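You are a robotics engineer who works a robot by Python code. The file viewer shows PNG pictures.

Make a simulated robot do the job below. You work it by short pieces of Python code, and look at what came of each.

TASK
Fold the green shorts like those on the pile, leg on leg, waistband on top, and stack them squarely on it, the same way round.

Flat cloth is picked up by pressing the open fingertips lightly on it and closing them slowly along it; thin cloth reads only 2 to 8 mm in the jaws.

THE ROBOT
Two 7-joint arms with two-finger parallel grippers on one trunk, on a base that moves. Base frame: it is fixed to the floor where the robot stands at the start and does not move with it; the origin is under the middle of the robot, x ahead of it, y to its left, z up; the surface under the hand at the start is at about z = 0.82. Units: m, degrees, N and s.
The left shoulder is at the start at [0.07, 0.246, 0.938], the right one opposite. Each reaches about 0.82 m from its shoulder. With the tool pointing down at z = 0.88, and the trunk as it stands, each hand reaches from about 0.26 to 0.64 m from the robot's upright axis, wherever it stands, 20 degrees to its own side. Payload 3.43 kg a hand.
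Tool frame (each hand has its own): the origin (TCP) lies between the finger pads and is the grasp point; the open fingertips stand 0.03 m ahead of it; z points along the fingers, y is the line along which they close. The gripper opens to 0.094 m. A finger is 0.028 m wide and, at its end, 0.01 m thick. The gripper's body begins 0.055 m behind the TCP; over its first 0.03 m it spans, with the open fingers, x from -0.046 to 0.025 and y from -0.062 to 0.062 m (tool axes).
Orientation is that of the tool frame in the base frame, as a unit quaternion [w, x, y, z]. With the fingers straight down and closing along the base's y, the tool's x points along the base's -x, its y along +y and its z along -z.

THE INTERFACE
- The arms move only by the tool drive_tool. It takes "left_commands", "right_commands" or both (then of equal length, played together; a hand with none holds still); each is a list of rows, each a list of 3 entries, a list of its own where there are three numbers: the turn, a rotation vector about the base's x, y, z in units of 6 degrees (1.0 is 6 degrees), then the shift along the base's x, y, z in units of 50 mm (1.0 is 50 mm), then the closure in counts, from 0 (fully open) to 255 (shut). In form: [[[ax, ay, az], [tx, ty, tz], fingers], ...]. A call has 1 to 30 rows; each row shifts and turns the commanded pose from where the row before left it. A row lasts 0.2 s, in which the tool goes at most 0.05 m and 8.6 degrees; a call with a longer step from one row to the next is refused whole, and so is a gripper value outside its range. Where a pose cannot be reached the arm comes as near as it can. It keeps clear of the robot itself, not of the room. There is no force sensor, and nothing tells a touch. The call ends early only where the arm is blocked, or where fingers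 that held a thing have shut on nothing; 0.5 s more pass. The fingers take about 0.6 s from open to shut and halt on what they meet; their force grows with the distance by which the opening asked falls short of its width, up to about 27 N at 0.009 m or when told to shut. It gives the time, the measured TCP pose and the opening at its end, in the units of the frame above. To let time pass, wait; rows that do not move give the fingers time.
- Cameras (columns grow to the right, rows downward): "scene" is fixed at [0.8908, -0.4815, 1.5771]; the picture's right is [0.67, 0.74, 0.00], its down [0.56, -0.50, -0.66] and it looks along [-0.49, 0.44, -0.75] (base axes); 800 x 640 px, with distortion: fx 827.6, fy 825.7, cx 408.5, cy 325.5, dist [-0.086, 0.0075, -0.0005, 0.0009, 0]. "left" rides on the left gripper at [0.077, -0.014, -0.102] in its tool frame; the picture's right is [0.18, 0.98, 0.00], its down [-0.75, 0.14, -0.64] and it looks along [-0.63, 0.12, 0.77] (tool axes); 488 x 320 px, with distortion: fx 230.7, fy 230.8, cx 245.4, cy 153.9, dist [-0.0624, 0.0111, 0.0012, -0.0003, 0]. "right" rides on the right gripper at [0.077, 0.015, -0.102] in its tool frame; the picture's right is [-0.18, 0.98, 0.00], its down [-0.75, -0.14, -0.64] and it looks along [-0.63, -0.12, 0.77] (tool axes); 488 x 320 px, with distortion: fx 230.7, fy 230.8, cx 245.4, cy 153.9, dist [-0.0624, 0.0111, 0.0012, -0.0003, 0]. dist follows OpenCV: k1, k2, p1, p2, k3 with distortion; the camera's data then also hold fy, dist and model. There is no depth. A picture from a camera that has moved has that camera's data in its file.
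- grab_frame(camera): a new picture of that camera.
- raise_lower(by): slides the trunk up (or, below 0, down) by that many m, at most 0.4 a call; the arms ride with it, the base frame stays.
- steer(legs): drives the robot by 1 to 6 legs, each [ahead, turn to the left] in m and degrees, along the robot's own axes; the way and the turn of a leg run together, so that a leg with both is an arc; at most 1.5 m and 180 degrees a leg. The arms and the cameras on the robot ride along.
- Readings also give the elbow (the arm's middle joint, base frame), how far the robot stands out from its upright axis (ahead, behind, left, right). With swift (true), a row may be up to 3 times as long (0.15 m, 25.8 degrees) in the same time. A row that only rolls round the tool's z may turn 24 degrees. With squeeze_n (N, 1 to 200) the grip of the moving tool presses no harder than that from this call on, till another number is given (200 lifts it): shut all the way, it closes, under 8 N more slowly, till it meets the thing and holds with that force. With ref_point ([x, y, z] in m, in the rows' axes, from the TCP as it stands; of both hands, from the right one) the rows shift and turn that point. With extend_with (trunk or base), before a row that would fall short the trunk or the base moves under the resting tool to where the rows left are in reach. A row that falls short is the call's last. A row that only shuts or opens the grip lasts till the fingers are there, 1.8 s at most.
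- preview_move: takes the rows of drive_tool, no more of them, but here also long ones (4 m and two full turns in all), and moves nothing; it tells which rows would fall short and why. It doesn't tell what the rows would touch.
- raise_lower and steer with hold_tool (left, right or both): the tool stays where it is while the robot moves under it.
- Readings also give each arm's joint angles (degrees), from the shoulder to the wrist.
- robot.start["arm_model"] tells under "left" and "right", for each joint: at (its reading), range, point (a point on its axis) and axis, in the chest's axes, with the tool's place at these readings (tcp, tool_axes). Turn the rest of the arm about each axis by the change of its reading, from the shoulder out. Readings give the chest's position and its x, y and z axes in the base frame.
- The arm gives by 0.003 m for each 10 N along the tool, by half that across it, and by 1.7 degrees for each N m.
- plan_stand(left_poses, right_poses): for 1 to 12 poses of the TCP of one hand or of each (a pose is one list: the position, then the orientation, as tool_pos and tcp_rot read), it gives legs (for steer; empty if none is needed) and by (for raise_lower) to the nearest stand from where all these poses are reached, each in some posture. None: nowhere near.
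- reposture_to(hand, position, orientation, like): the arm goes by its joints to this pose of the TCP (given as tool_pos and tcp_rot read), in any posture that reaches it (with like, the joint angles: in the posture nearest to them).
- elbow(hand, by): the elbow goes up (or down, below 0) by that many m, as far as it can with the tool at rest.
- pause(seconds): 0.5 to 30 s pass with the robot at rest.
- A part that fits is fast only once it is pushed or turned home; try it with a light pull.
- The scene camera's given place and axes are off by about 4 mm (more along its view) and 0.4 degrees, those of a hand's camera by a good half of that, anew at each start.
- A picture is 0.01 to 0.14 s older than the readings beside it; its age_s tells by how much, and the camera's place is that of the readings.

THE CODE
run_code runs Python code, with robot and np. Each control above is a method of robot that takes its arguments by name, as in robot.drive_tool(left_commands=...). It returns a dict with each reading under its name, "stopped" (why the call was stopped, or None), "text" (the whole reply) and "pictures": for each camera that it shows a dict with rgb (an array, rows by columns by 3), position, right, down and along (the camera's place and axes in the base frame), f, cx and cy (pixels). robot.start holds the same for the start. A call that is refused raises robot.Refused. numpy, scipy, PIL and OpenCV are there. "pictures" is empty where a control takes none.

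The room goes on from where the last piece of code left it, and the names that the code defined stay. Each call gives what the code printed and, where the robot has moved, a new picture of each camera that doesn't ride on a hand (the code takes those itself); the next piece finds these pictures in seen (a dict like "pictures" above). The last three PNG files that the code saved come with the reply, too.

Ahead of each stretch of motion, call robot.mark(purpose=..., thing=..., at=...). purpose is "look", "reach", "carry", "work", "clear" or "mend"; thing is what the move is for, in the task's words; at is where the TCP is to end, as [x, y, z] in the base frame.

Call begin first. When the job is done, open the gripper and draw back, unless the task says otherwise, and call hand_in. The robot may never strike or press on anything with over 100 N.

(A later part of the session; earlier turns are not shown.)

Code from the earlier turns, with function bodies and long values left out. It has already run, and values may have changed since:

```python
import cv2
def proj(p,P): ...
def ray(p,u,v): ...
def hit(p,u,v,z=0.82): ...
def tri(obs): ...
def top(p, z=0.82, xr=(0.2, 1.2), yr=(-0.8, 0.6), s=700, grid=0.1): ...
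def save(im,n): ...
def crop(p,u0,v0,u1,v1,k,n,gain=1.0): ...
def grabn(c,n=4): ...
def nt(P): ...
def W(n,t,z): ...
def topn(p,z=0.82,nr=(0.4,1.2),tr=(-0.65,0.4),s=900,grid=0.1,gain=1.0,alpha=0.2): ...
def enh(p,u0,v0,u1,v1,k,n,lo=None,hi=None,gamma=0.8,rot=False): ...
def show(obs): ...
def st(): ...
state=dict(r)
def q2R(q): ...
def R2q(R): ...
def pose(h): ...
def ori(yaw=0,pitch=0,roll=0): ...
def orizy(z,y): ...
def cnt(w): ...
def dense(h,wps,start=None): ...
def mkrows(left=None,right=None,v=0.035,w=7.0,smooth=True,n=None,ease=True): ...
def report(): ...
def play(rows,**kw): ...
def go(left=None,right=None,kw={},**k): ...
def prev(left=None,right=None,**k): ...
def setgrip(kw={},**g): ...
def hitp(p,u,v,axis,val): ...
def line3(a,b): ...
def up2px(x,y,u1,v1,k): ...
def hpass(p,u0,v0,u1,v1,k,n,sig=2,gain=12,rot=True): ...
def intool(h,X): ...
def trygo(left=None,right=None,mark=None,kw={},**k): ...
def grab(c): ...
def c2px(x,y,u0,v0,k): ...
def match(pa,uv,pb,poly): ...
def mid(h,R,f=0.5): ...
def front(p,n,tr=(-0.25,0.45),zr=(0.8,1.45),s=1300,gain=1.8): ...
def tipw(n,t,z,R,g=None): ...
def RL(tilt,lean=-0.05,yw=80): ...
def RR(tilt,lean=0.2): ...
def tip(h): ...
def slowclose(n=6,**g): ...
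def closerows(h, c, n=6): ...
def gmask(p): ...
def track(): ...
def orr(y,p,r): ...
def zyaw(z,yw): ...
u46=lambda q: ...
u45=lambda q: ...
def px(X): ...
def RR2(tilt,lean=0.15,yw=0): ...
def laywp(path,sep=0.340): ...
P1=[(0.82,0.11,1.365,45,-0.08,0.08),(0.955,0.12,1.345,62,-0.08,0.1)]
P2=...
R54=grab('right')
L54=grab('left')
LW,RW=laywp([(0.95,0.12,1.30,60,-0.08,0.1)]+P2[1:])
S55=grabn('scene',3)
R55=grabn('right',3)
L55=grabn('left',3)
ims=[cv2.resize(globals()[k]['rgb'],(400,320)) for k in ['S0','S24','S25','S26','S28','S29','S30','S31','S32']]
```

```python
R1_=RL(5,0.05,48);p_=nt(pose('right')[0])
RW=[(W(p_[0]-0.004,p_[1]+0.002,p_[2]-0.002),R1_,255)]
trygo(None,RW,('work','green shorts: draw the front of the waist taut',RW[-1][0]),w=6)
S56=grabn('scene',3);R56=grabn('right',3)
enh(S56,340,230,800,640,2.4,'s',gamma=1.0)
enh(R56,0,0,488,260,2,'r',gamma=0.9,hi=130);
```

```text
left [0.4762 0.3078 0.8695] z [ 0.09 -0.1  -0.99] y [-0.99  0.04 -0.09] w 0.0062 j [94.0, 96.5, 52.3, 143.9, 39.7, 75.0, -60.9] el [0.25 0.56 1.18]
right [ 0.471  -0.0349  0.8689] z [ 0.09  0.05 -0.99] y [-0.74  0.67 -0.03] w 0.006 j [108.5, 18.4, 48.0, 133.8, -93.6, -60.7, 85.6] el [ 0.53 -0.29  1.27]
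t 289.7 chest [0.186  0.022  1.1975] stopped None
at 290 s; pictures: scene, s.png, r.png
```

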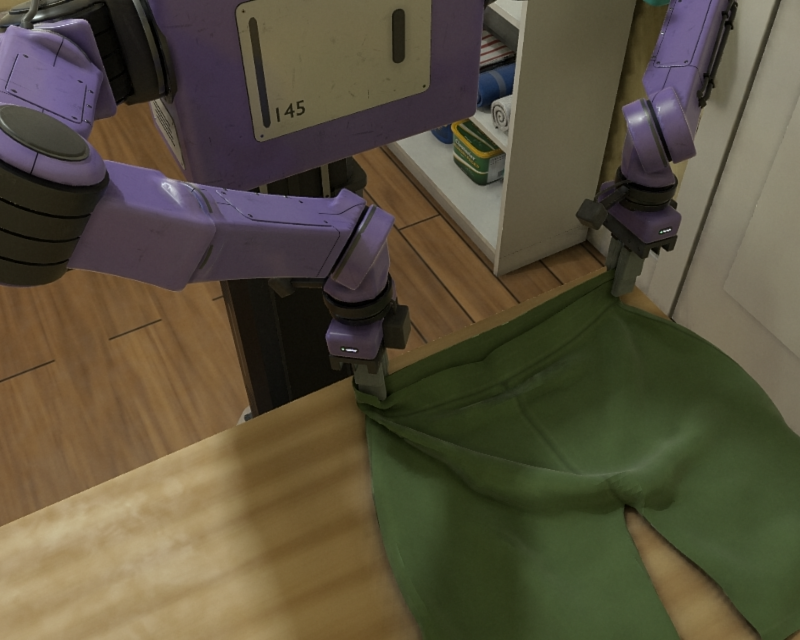

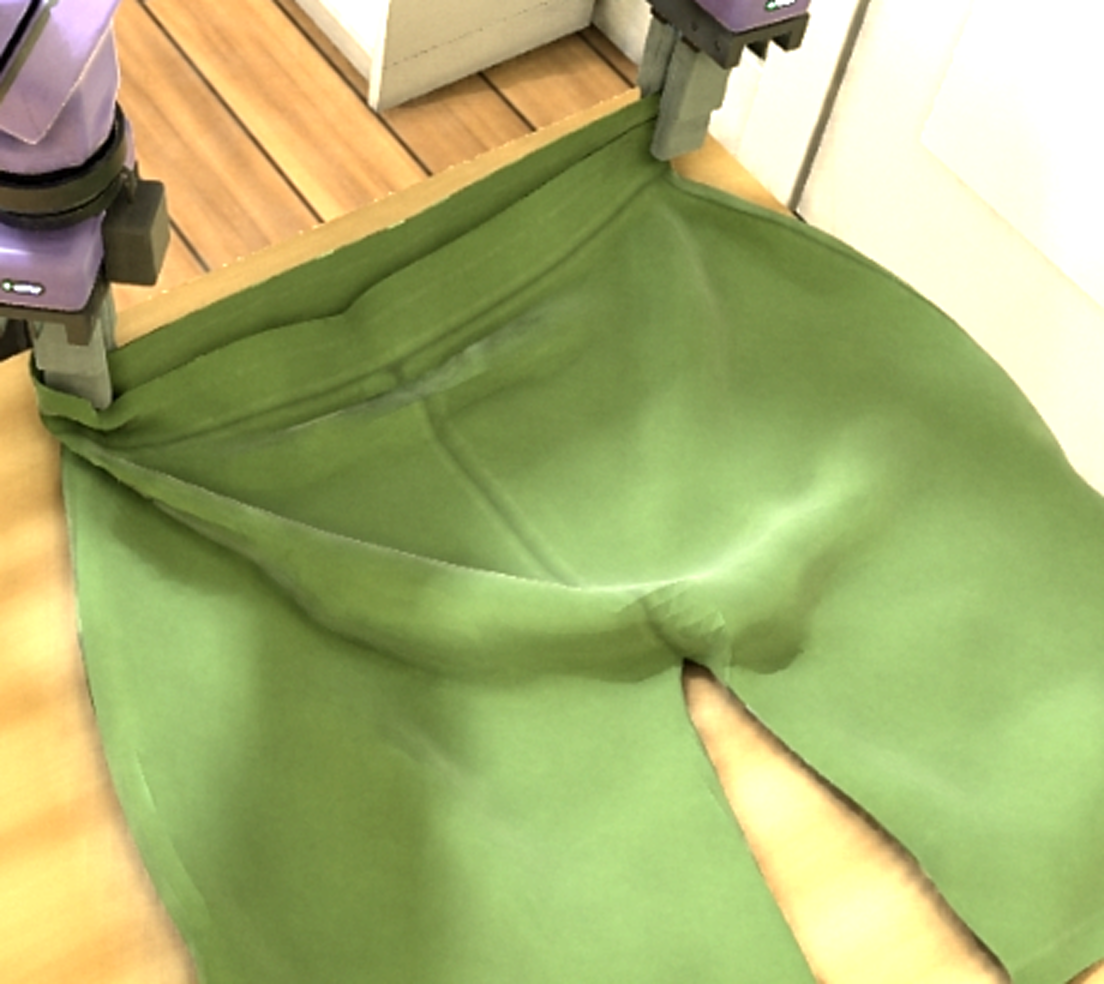

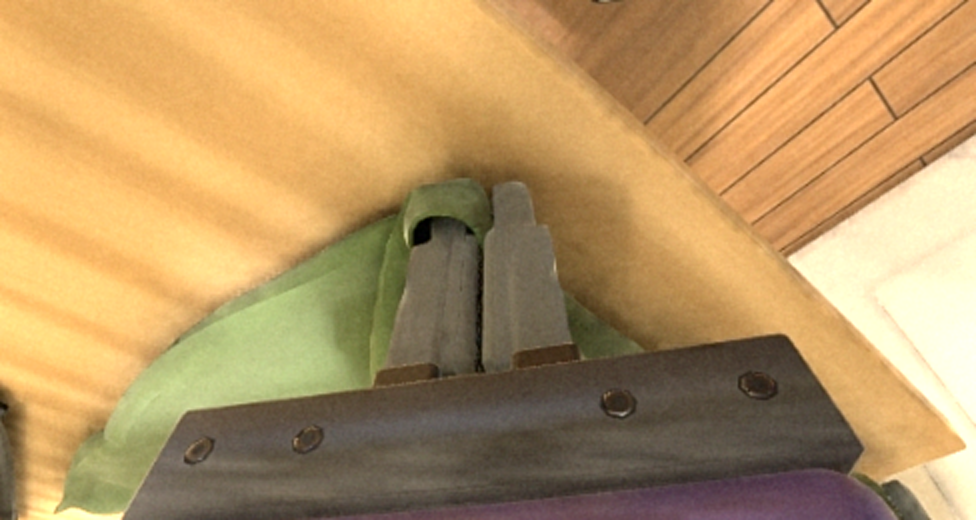

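```python
RW=[(W(0.470,-0.033,0.867),RL(5,0.05,72),cnt(0.013)),(W(0.460,-0.028,0.872),RL(5,0.05,88),cnt(0.016)),(W(0.445,-0.022,0.90),RL(5,0.05,88),cnt(0.018)),(W(0.46,-0.025,0.96),RL(5,0.05,80),cnt(0.02))]
trygo(None,RW,('clear','right waist corner of the green shorts',RW[-1][0]),v=0.018,w=8)
S57=grabn('scene',3)
enh(S57,340,230,800,640,2.4,'s',gamma=1.0);
```

```text
left [0.476  0.3073 0.8694] z [ 0.09 -0.1  -0.99] y [-0.99  0.04 -0.09] w 0.0062 j [94.0, 96.4, 52.2, 144.0, 39.6, 75.0, -60.7] el [0.25 0.56 1.18]
right [ 0.4597 -0.0257  0.9598] z [ 0.08  0.05 -1.  ] y [-0.98  0.18 -0.07] w 0.0191 j [122.5, 22.0, 57.9, 140.2, -71.9, -64.3, 48.6] el [ 0.5  -0.31  1.33]
t 292.7 chest [0.186  0.022  1.1974] stopped None
at 293 s; pictures: scene, s.png
```

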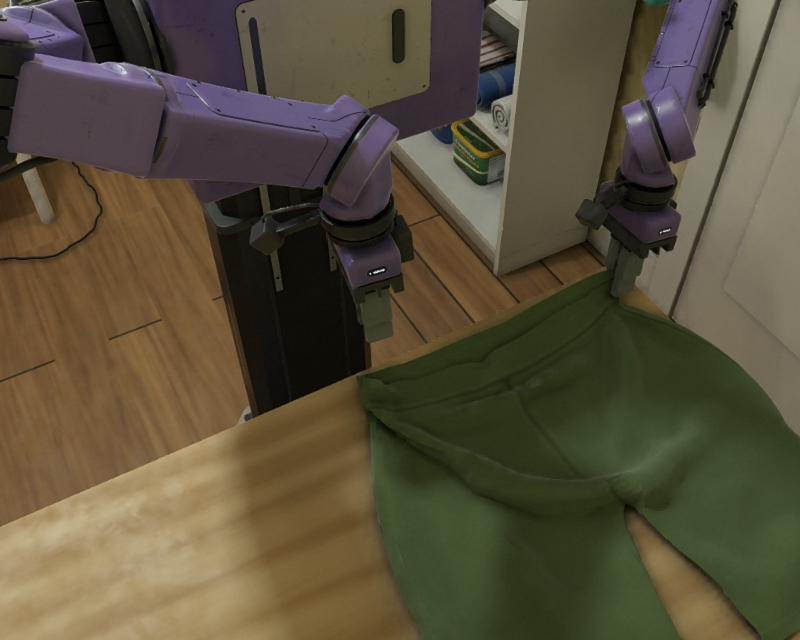

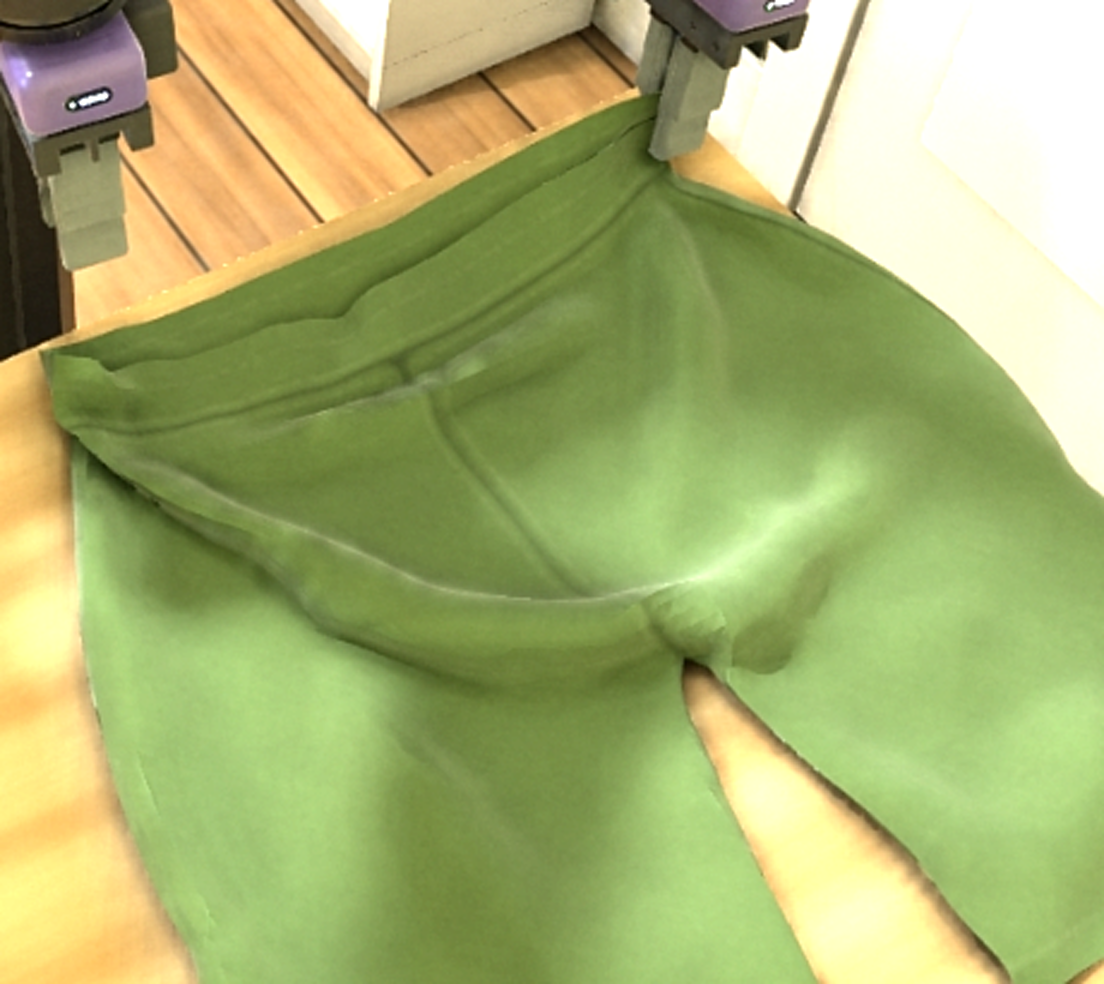

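```python
RW=[(W(0.56,0.0,1.10),ori(45,4),cnt(0.05)),(W(0.70,0.06,1.19),ori(12,4),cnt(0.09))]
trygo(None,RW,('look','hems of the green shorts',RW[-1][0]),v=0.04,w=8)
R58=grabn('right',6);S58=grabn('scene',3)
enh(R58,0,0,488,320,2.2,'r',gamma=0.9,hi=170)
save(topn(R58,0.823,(0.55,1.15),(-0.55,0.5),1000,0.1,1.4),'t')
```

```text
left [0.4758 0.3072 0.8696] z [ 0.09 -0.1  -0.99] y [-0.99  0.04 -0.09] w 0.0062 j [94.0, 96.4, 52.3, 144.0, 39.6, 75.0, -60.8] el [0.25 0.56 1.18]
right [0.6991 0.0603 1.1898] z [ 0.06  0.02 -1.  ] y [-0.21  0.98  0.  ] w 0.0899 j [134.1, 0.6, 59.4, 69.8, -11.2, -98.0, 72.0] el [ 0.47 -0.2   1.39]
t 295.3 chest [0.1858 0.0216 1.1973] stopped None
at 295 s; pictures: scene, r.png, t.png
```

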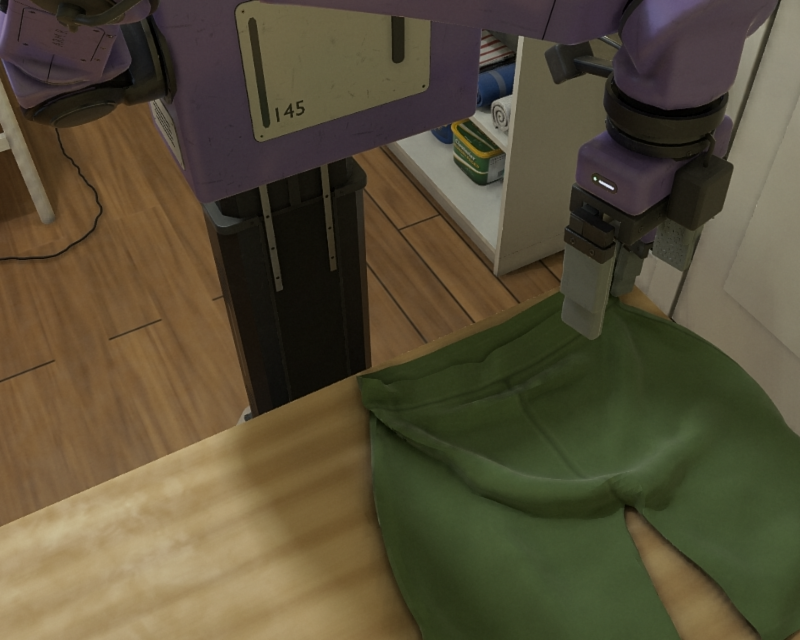

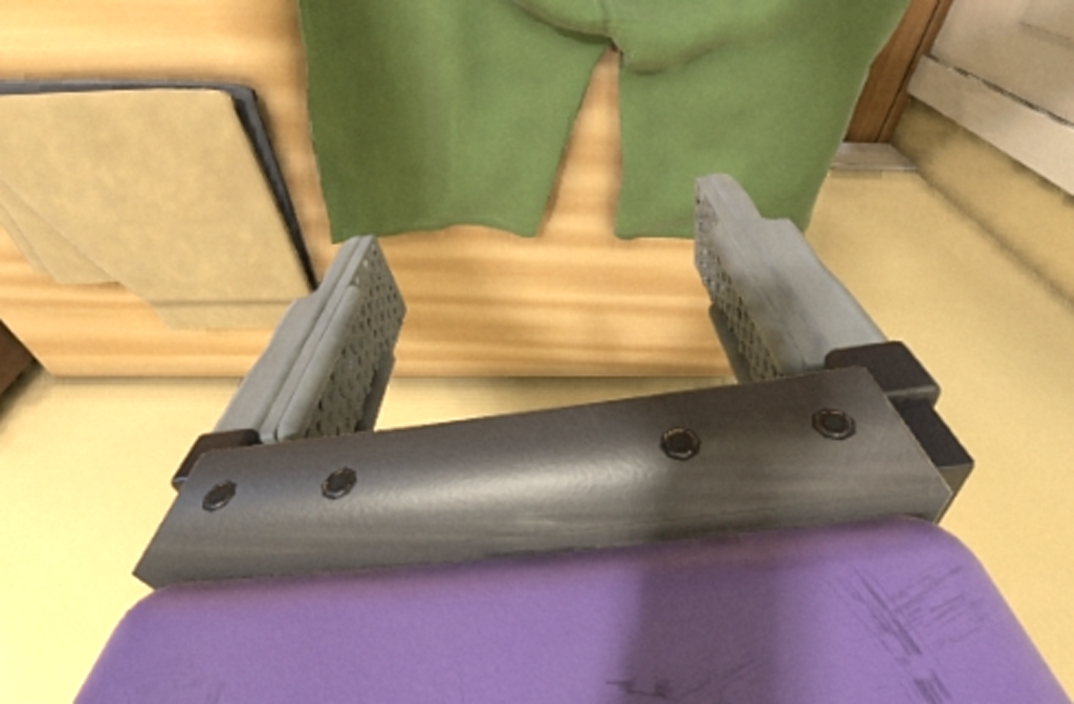

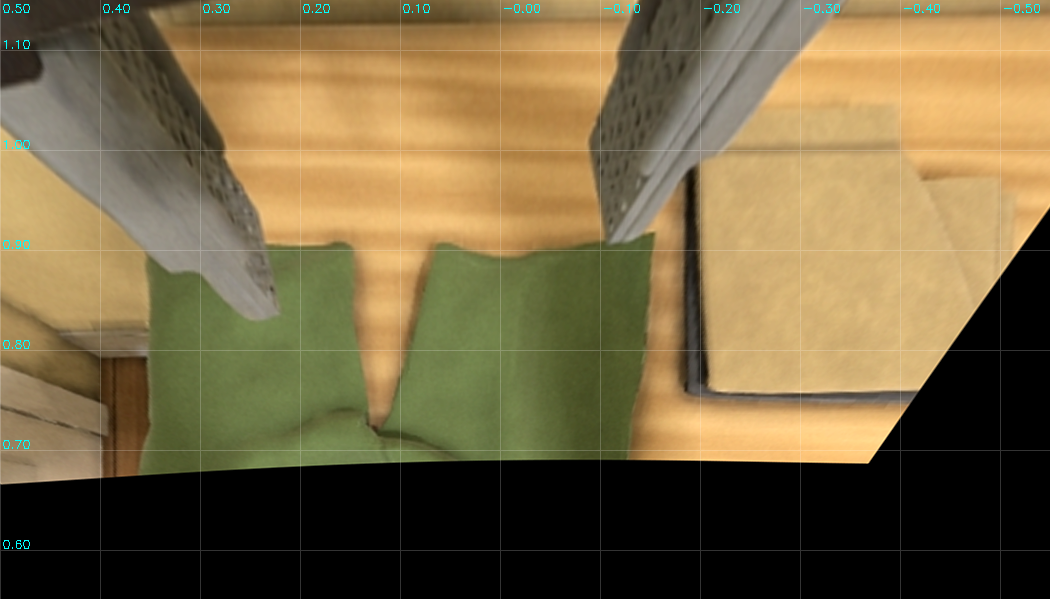

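```python
enh(R58,110,0,400,140,4,'r',gamma=1.0,hi=150,rot=True)
a=topn(R58,0.842,(0.68,1.1),(-0.55,-0.1),1600,0.05,1.2)
b=topn(R58,0.824,(0.68,1.1),(-0.2,0.15),1600,0.05,1.8)
save(np.hstack([b,a]),'t')
save(topn(S58,0.824,(0.40,0.95),(-0.2,0.42),1600,0.05,1.9),'s')
```

```text
at 295 s; pictures: r.png, t.png, s.png
```

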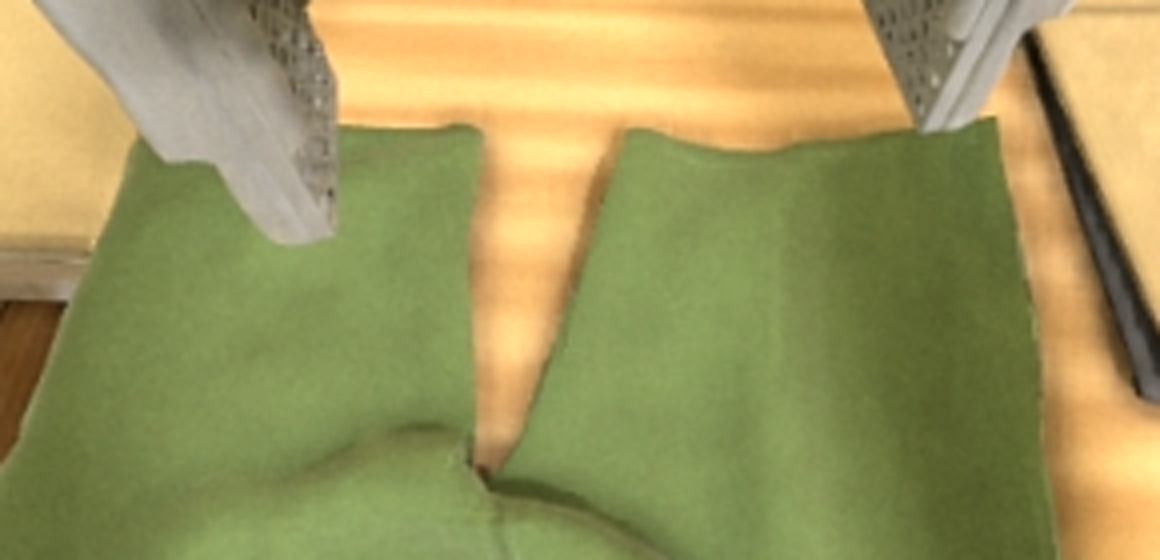

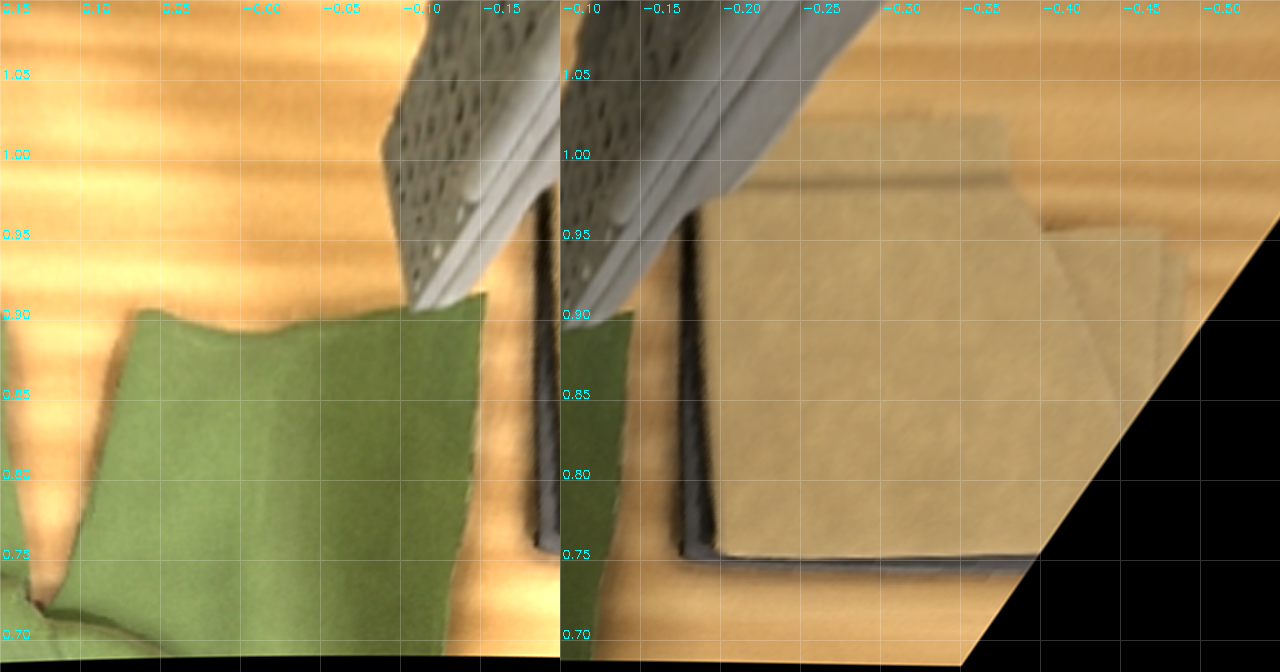

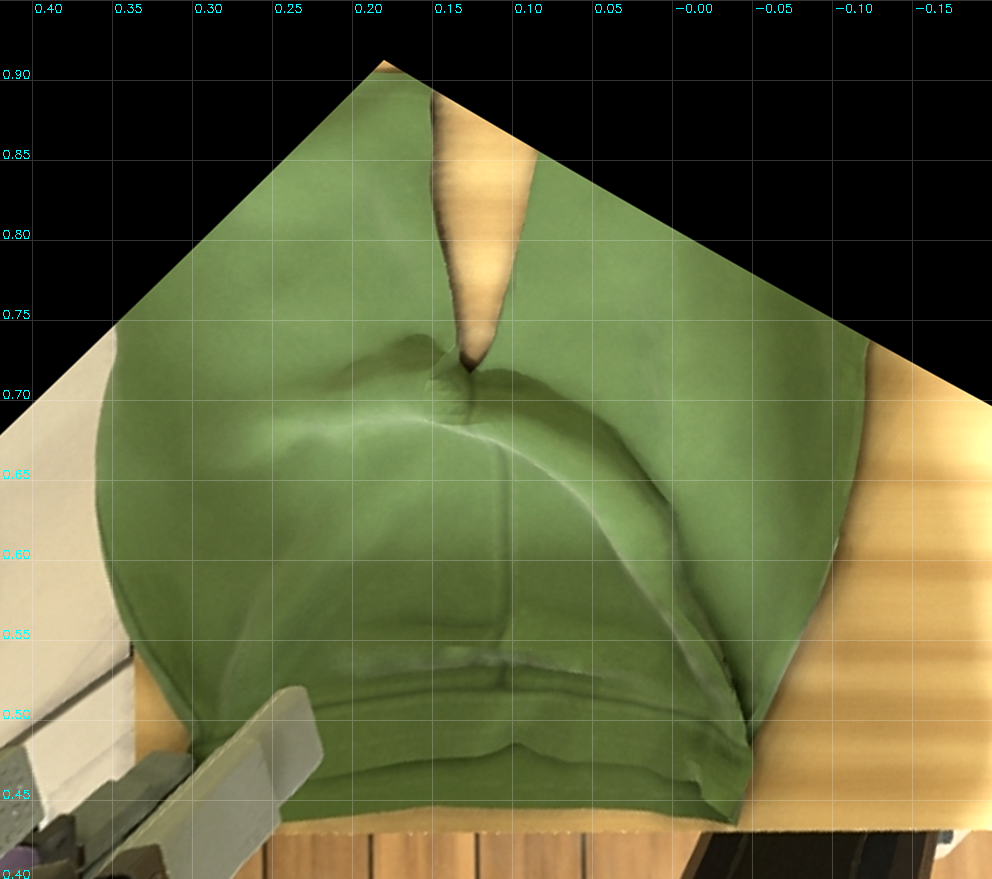

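```python
print({k:v for k,v in state.items() if k not in('pictures','text')})
def RY(yaw,zn=0.0,zt=0.0):
    """tool pointing down with slopes zn, zt; heading yaw"""
    b=np.radians(yaw);return orizy((zn,zt,-1),(-np.sin(b),np.cos(b),0))
LW=[tipw(0.478,0.27,0.93,RY(60,0.2,-0.1),255),tipw(0.478,0.2,0.985,RY(25,0.35,0),255),tipw(0.478,0.135,1.0,RY(0,0.35,0),255),tipw(0.476,0.05,0.97,RY(-35,0.3,0),255),tipw(0.474,-0.01,0.90,RY(-70,0.2,0),255),tipw(0.472,-0.031,0.845,RY(-90,0.1,0),255)]
prev(LW,None,w=8.4,v=0.045)
print(robot.start['arm_model']['left'])
```

```text
{'stopped': None, 'time_s': 295.3, 'left_tool_pos': [0.5334, 0.1904, 0.8696], 'left_tcp_rot': [-0.01, -0.602, 0.796, -0.066], 'left_gripper_width': 0.0062, 'left_joint angles': [94.0, 96.4, 52.3, 144.0, 39.6, 75.0, -60.8], 'left_elbow': [0.369, 0.487, 1.179], 'right_tool_pos': [0.6944, -0.1009, 1.1898], 'right_tcp_rot': [0.033, 0.01, 0.999, 0.001], 'right_gripper_width': 0.0899, 'right_joint angles': [134.1, 0.6, 59.4, 69.8, -11.2, -98.0, 72.0], 'right_elbow': [0.415, -0.305, 1.388], 'trunk travel left (down, up)': [-0.778, 0.062], 'robot x, y, heading': [0.1825, -0.0202, -13.5], 'stands out': [0.56, 0.27, 0.61, 0.31], 'chest position': [0.1858, -0.0214, 1.1973], 'chest axes': [[0.9734, -0.229, 0.0], [0.229, 0.9734, 0.0001], [0.0, -0.0001, 1.0]], "right joints allow a turn about the tool's z of": [120.0, -300.0], "left joints allow a turn about the tool's z of": [0.0, 0.0]}
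23 left hand would fall short: row 1, 2, 3, 4, 5, 6, 7, 8, 9, 10, 11 (row 1: joint 4 at its end (1 is at the shoulder); short by 0.018 m and 4.0 degrees; another posture of the arm reaches the last pose; with extend_with the robot looks for a place from which the rows are in reach)
{'at': [140.56, -4.21, 28.86, 23.76, 57.02, -163.65, 91.18], 'range': [[-66.0, 170.0], [-23.0, 147.0], [-147.0, 147.0], [2.0, 144.0], [-164.0, 164.0], [-164.0, 164.0], [-172.0, 172.0]], 'point': [[0.0699, 0.1772, 0.0001], [0.0699, 0.2464, 0.0001], [0.1249, 0.24, 0.067], [0.2727, 0.2109, 0.2058], [0.3527, 0.1951, 0.2811], [0.5445, 0.1357, 0.388], [0.5446, 0.1357, 0.333]], 'axis': [[0.0, -1.0, 0.0001], [-0.7724, 0.0001, 0.6351], [-0.6334, 0.0733, -0.7703], [0.4137, 0.8734, -0.257], [-0.8432, 0.2611, -0.4699], [-0.8661, 0.0175, 0.4995], [-0.0008, -0.0002, 1.0]], 'slides': [False, False, False, False, False, False, False], 'tcp': [0.5447, 0.1358, 0.198], 'tool_axes': [[-1.0, -0.0002, -0.0008], [-0.0002, 1.0, 0.0002], [0.0008, 0.0002, -1.0]]}
at 295 s; pictures: scene
```

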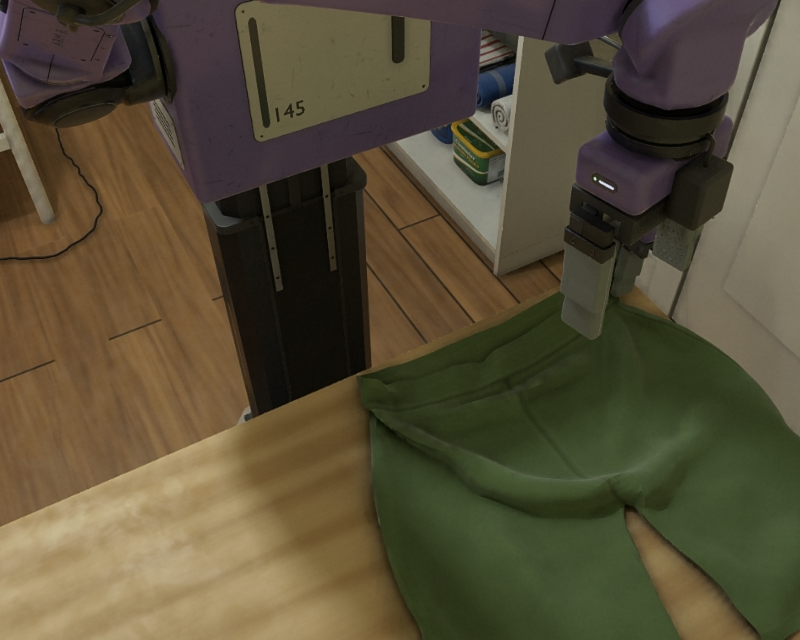

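```python
robot.mark(purpose='reach',thing='left hem corner of the green shorts',at=[float(x) for x in W(0.885,0.33,0.86)])
r=robot.steer(legs=[[0.085,40]],hold_tool='left');state.update(r);print(r['stopped'],r['robot x, y, heading'],r['stands out']);report()
print(nt(np.array(state['chest position'])))
S59=grabn('scene',3);R59=grabn('right',4)
enh(R59,0,0,488,320,2,'r',gamma=0.9,hi=170,rot=True);
```

```text
None [0.1826, -0.0202, -13.5] [0.56, 0.27, 0.61, 0.31]
left [0.4759 0.3073 0.8695] z [ 0.09 -0.1  -0.99] y [-0.99  0.04 -0.09] w 0.0062 j [94.0, 96.4, 52.3, 144.0, 39.6, 75.0, -60.8] el [0.25 0.56 1.18]
right [0.6992 0.0604 1.1898] z [ 0.07  0.02 -1.  ] y [-0.21  0.98  0.  ] w 0.0899 j [134.2, 0.7, 59.4, 69.9, -11.3, -97.8, 71.9] el [ 0.47 -0.2   1.39]
t 295.8 chest [0.1859 0.0218 1.1973] stopped None
[0.1859 0.0218 1.1973]
at 296 s; pictures: scene, r.png
```

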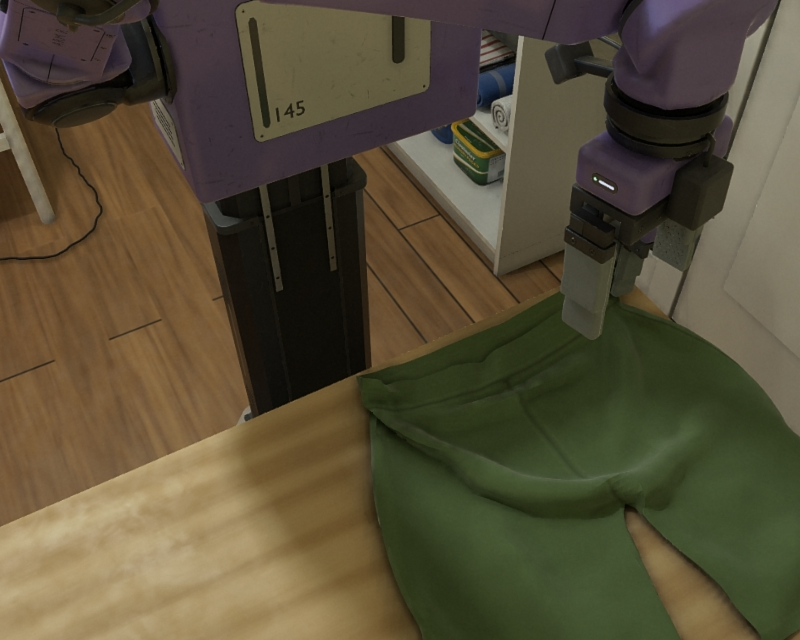

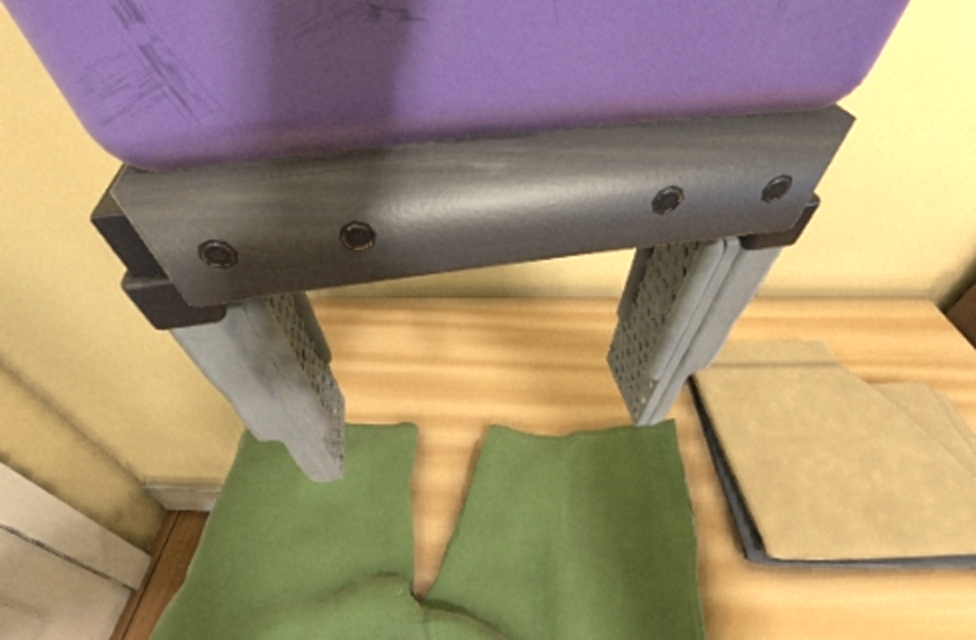

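```python
print(r['text'])
```

```text
time_s: 295.8
left_tool_pos: [0.5335, 0.1905, 0.8695]
left_tcp_rot: [-0.01, -0.602, 0.796, -0.066]
left_gripper_width: 0.0062
left_joint angles: [94.0, 96.4, 52.3, 144.0, 39.6, 75.0, -60.8]
left_elbow: [0.369, 0.487, 1.179]
right_tool_pos: [0.6945, -0.1009, 1.1898]
right_tcp_rot: [0.034, 0.01, 0.999, 0.001]
right_gripper_width: 0.0899
right_joint angles: [134.2, 0.7, 59.4, 69.9, -11.3, -97.8, 71.9]
right_elbow: [0.415, -0.306, 1.389]
trunk travel left (down, up): [-0.777, 0.063]
robot x, y, heading: [0.1826, -0.0202, -13.5]
stands out: [0.56, 0.27, 0.61, 0.31]
chest position: [0.186, -0.0212, 1.1973]
chest axes: [[0.9734, -0.2291, -0.0001], [0.2291, 0.9734, 0.0], [0.0001, 0.0, 1.0]]
cut short: leg 1
at 296 s; pictures: none, as the robot has not moved
```

```python
tl_=nt(tip('left'));print(tl_)
trygo([tipw(tl_[0],tl_[1],tl_[2],RY(88,-0.04,-0.16),255)],None,('reach','left hem corner of the green shorts',pose('left')[0]),w=5)
robot.mark(purpose='reach',thing='left hem corner of the green shorts',at=[float(x) for x in W(0.885,0.33,0.86)])
r=robot.steer(legs=[[0.085,40]],hold_tool='left');state.update(r);print(r['text'][-300:]);report()
S59=grabn('scene',3);R59=grabn('right',4)
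enh(R59,0,0,488,320,2,'r',gamma=0.9,hi=170,rot=True);
```

```text
[0.4786 0.3043 0.8398]
left [0.4803 0.3091 0.8707] z [-0.04 -0.16 -0.99] y [-1.    0.04  0.03] w 0.0062 j [95.9, 93.7, 53.5, 138.6, 52.9, 76.8, -67.7] el [0.26 0.56 1.18]
right [0.6991 0.0606 1.1898] z [ 0.07  0.02 -1.  ] y [-0.21  0.98  0.  ] w 0.0899 j [134.2, 0.7, 59.4, 69.9, -11.4, -97.8, 71.9] el [ 0.47 -0.2   1.39]
t 296.8 chest [0.1858 0.0219 1.1973] stopped None
-98.1, 71.8]
right_elbow: [0.626, -0.083, 1.388]
trunk travel left (down, up): [-0.777, 0.063]
robot x, y, heading: [0.2684, -0.0138, 26.6]
stands out: [0.56, 0.27, 0.46, 0.31]
chest position: [0.2678, -0.0117, 1.1972]
chest axes: [[0.8951, 0.446, 0.0], [-0.446, 0.8951, -0.0001], [0.0, 0.0001, 1.0]]
left [0.4803 0.3078 0.8693] z [-0.04 -0.16 -0.99] y [-1.    0.05  0.03] w 0.0062 j [90.4, 34.2, 64.6, 121.2, 64.0, 74.4, -66.7] el [0.27 0.55 1.19]
right [0.6335 0.4076 1.1895] z [ 0.04  0.05 -1.  ] y [-0.79  0.61  0.  ] w 0.0899 j [134.1, 0.6, 59.5, 69.7, -11.3, -98.1, 71.8] el [0.63 0.06 1.39]
t 303.3 chest [0.2634 0.0498 1.1972] stopped None
at 303 s; pictures: scene, r.png
```

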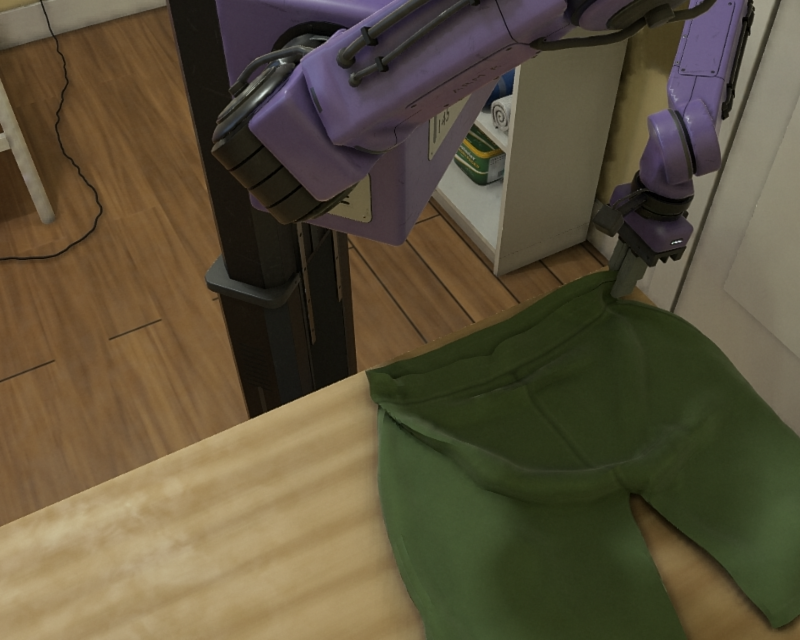

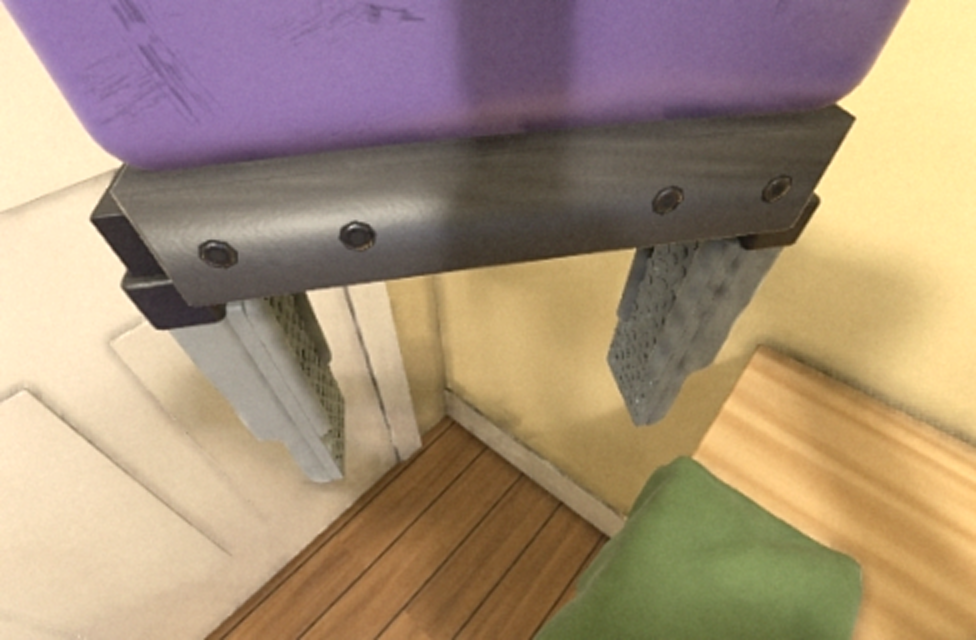

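```python
save(topn(S59,0.824,(0.40,0.95),(-0.2,0.42),1600,0.05,1.9),'s')
save(topn(R59,0.823,(0.65,1.05),(0.05,0.5),2000,0.05,1.5),'t')
enh(R59,30,0,230,140,5,'r',gamma=1.0,hi=150,rot=True);
```

```text
at 303 s; pictures: s.png, t.png, r.png
```

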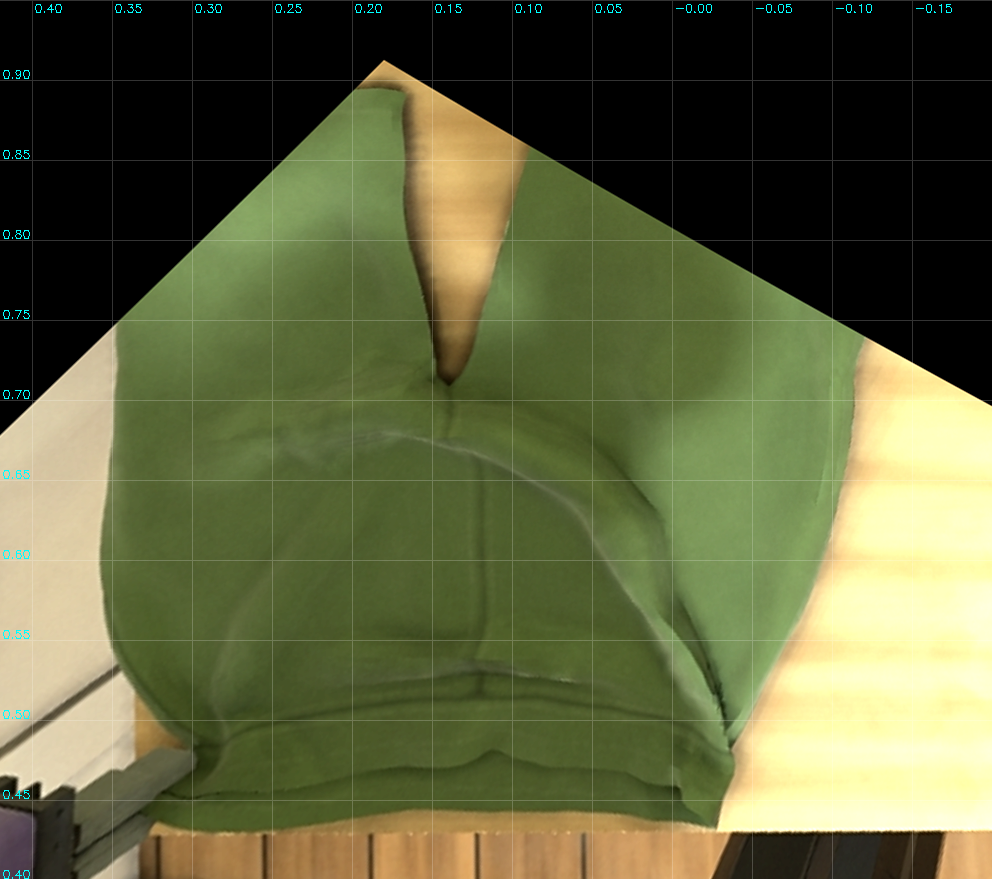

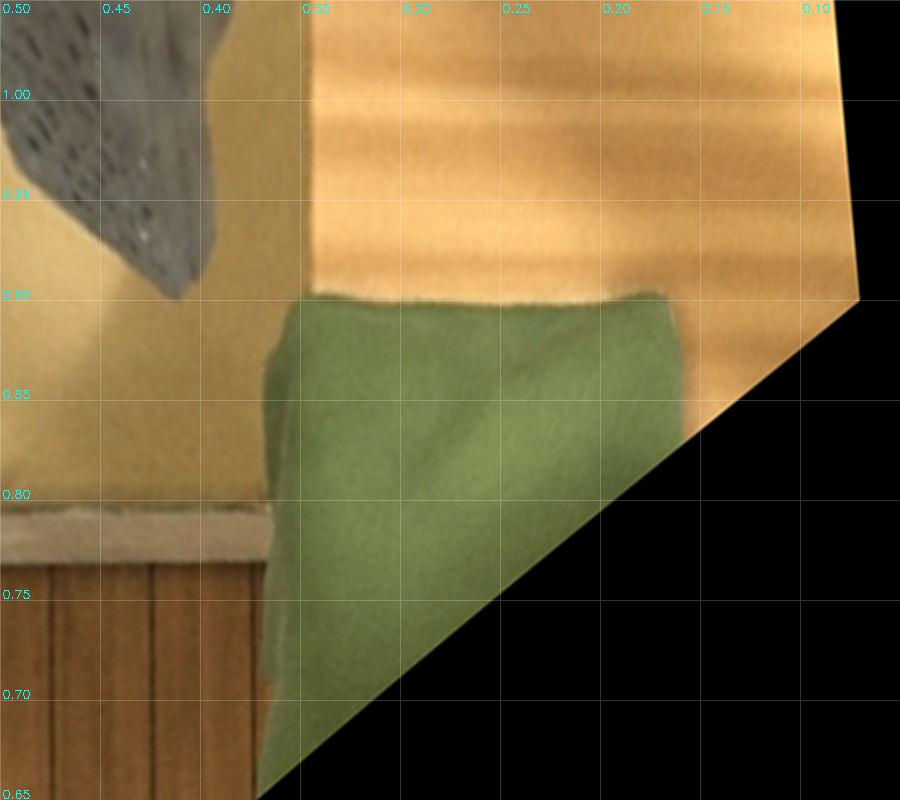

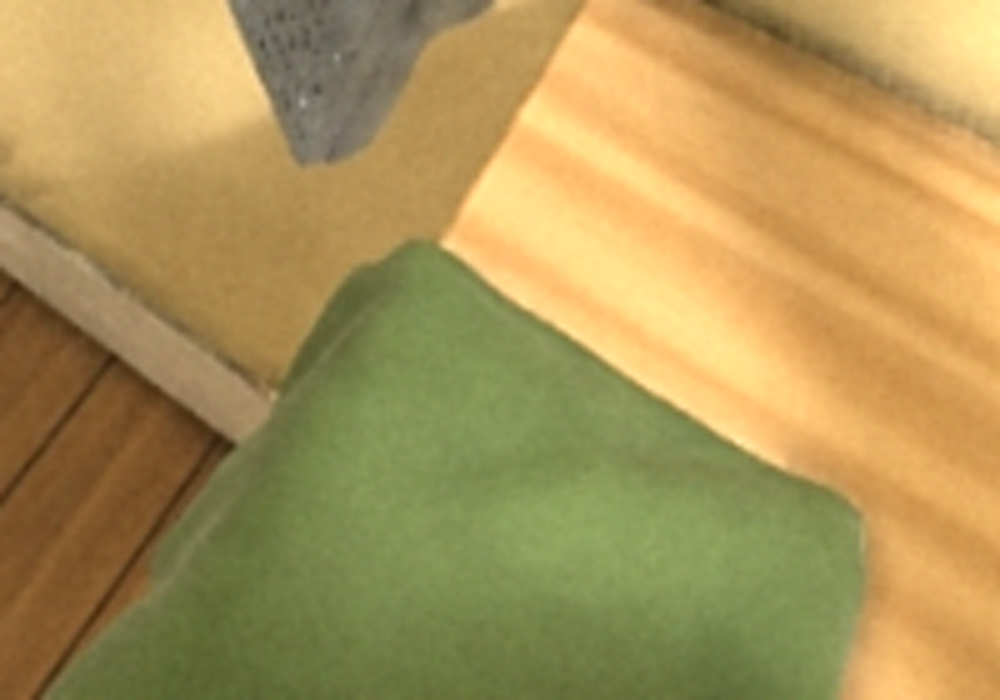

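```python
def lowtip(n,t,zl,R,wd):
    c=[R.apply((x,s*y,0))[2] for x in(-.014,.014) for y in (wd/2,wd/2+.01) for s in(1,-1)]
    return tipw(n,t,zl-min(c),R,cnt(wd))
RH=RY(0,0.16,0.08)
RW=[tipw(0.77,0.37,1.03,RY(20,0.14,0.08),cnt(0.07)),lowtip(0.878,0.351,0.85,RH,0.05)]
prev(None,RW+[lowtip(0.878,0.351,0.8215,RH,0.05),lowtip(0.882,0.265,0.8215,RH,0.05)])
trygo(None,RW,('reach','left hem corner of the green shorts',RW[-1][0]),v=0.04,w=8)
R60=grabn('right',4)
enh(R60,0,0,488,320,2,'r',gamma=0.9,hi=170,rot=True)
save(topn(R60,0.823,(0.78,1.0),(0.15,0.45),3000,0.05,1.5),'t')
```

```text
16 every row is in reach
left [0.4804 0.3077 0.8693] z [-0.04 -0.16 -0.99] y [-1.    0.05  0.03] w 0.0062 j [90.5, 34.3, 64.6, 121.4, 64.1, 74.5, -66.7] el [0.27 0.55 1.19]
right [0.8735 0.348  0.884 ] z [ 0.16  0.07 -0.98] y [-0.01  1.    0.07] w 0.049 j [102.6, 7.1, 32.9, 55.9, -34.4, -58.0, 86.8] el [0.71 0.07 1.24]
t 306.3 chest [0.2634 0.0499 1.1959] stopped None
at 306 s; pictures: scene, r.png, t.png
```

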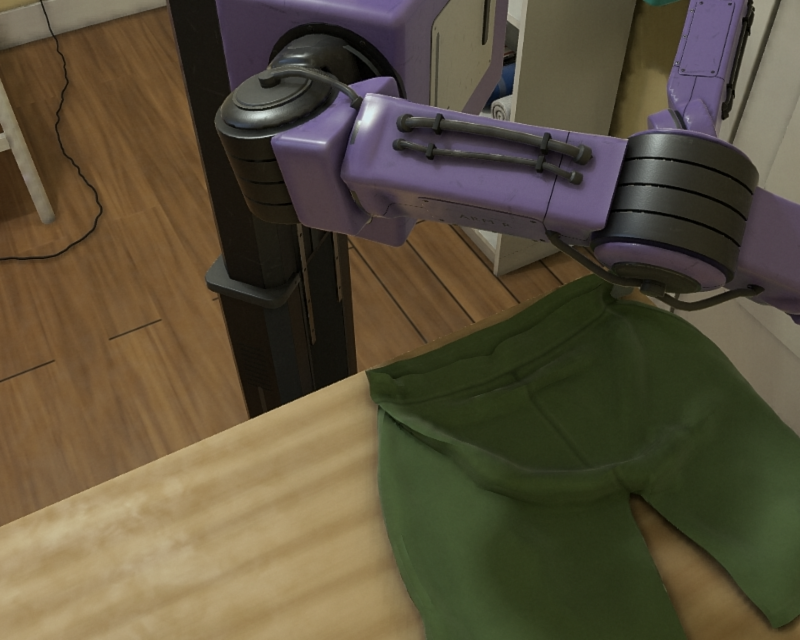

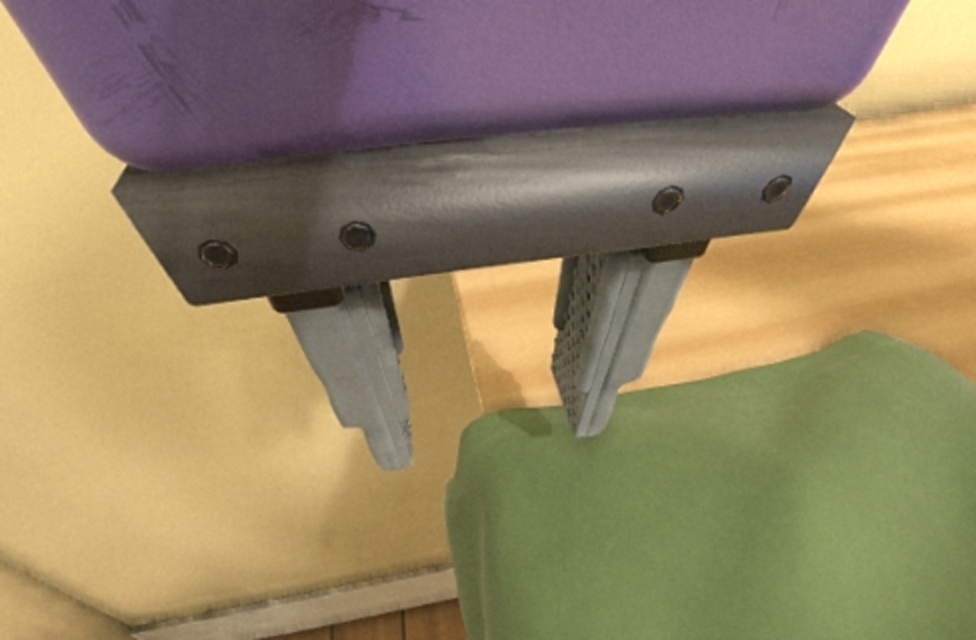

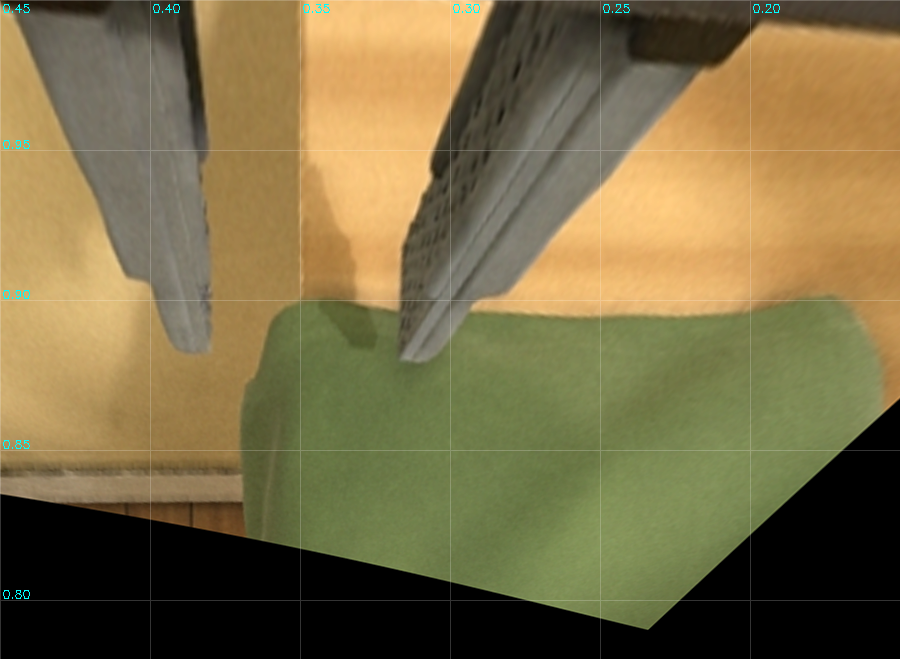

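```python
C=show([(R59,*up2px(355,268,230,140,5)),(R60,*up2px(447,483,488,320,2))])
c=nt(C);flap=np.hypot(c[1]-0.349,0.824-c[2])*1.08;print('flap',flap)
d=float(np.clip(flap+0.02,0.06,0.095))
RW=[lowtip(0.876,0.358,0.830,RH,0.05),lowtip(0.876,0.358,0.8215,RH,0.05),lowtip(0.8765,0.352,0.8215,RH,0.05),lowtip(0.884,0.358-d,0.8215,RH,0.05)]
trygo(None,RW,('work','left hem corner of the green shorts: slide it onto the table',RW[-1][0]),v=0.012,smooth=False)
print(nt(RW[-1][0]))
R61=grabn('right',4);S61=grabn('scene',3)
enh(R61,0,0,488,320,2,'r',gamma=0.9,hi=170,rot=True)
save(topn(R61,0.823,(0.78,1.0),(0.1,0.42),3000,0.05,1.5),'t')
```

```text
[0.8816 0.3687 0.8054] [array([0. , 0.6]), array([-1.1, -1.2])]
flap 0.029260825688965108
left [0.4804 0.3077 0.8692] z [-0.04 -0.16 -0.99] y [-1.    0.05  0.03] w 0.0062 j [90.5, 34.3, 64.6, 121.4, 64.1, 74.5, -66.7] el [0.27 0.55 1.19]
right [0.8789 0.2958 0.8571] z [ 0.16  0.08 -0.98] y [-0.01  1.    0.08] w 0.0488 j [106.1, 12.6, 27.2, 68.0, -39.0, -47.3, 85.4] el [0.72 0.05 1.25]
t 308.6 chest [0.2634 0.0499 1.1959] stopped None
[0.8793 0.2956 0.856 ]
at 309 s; pictures: scene, r.png, t.png
```

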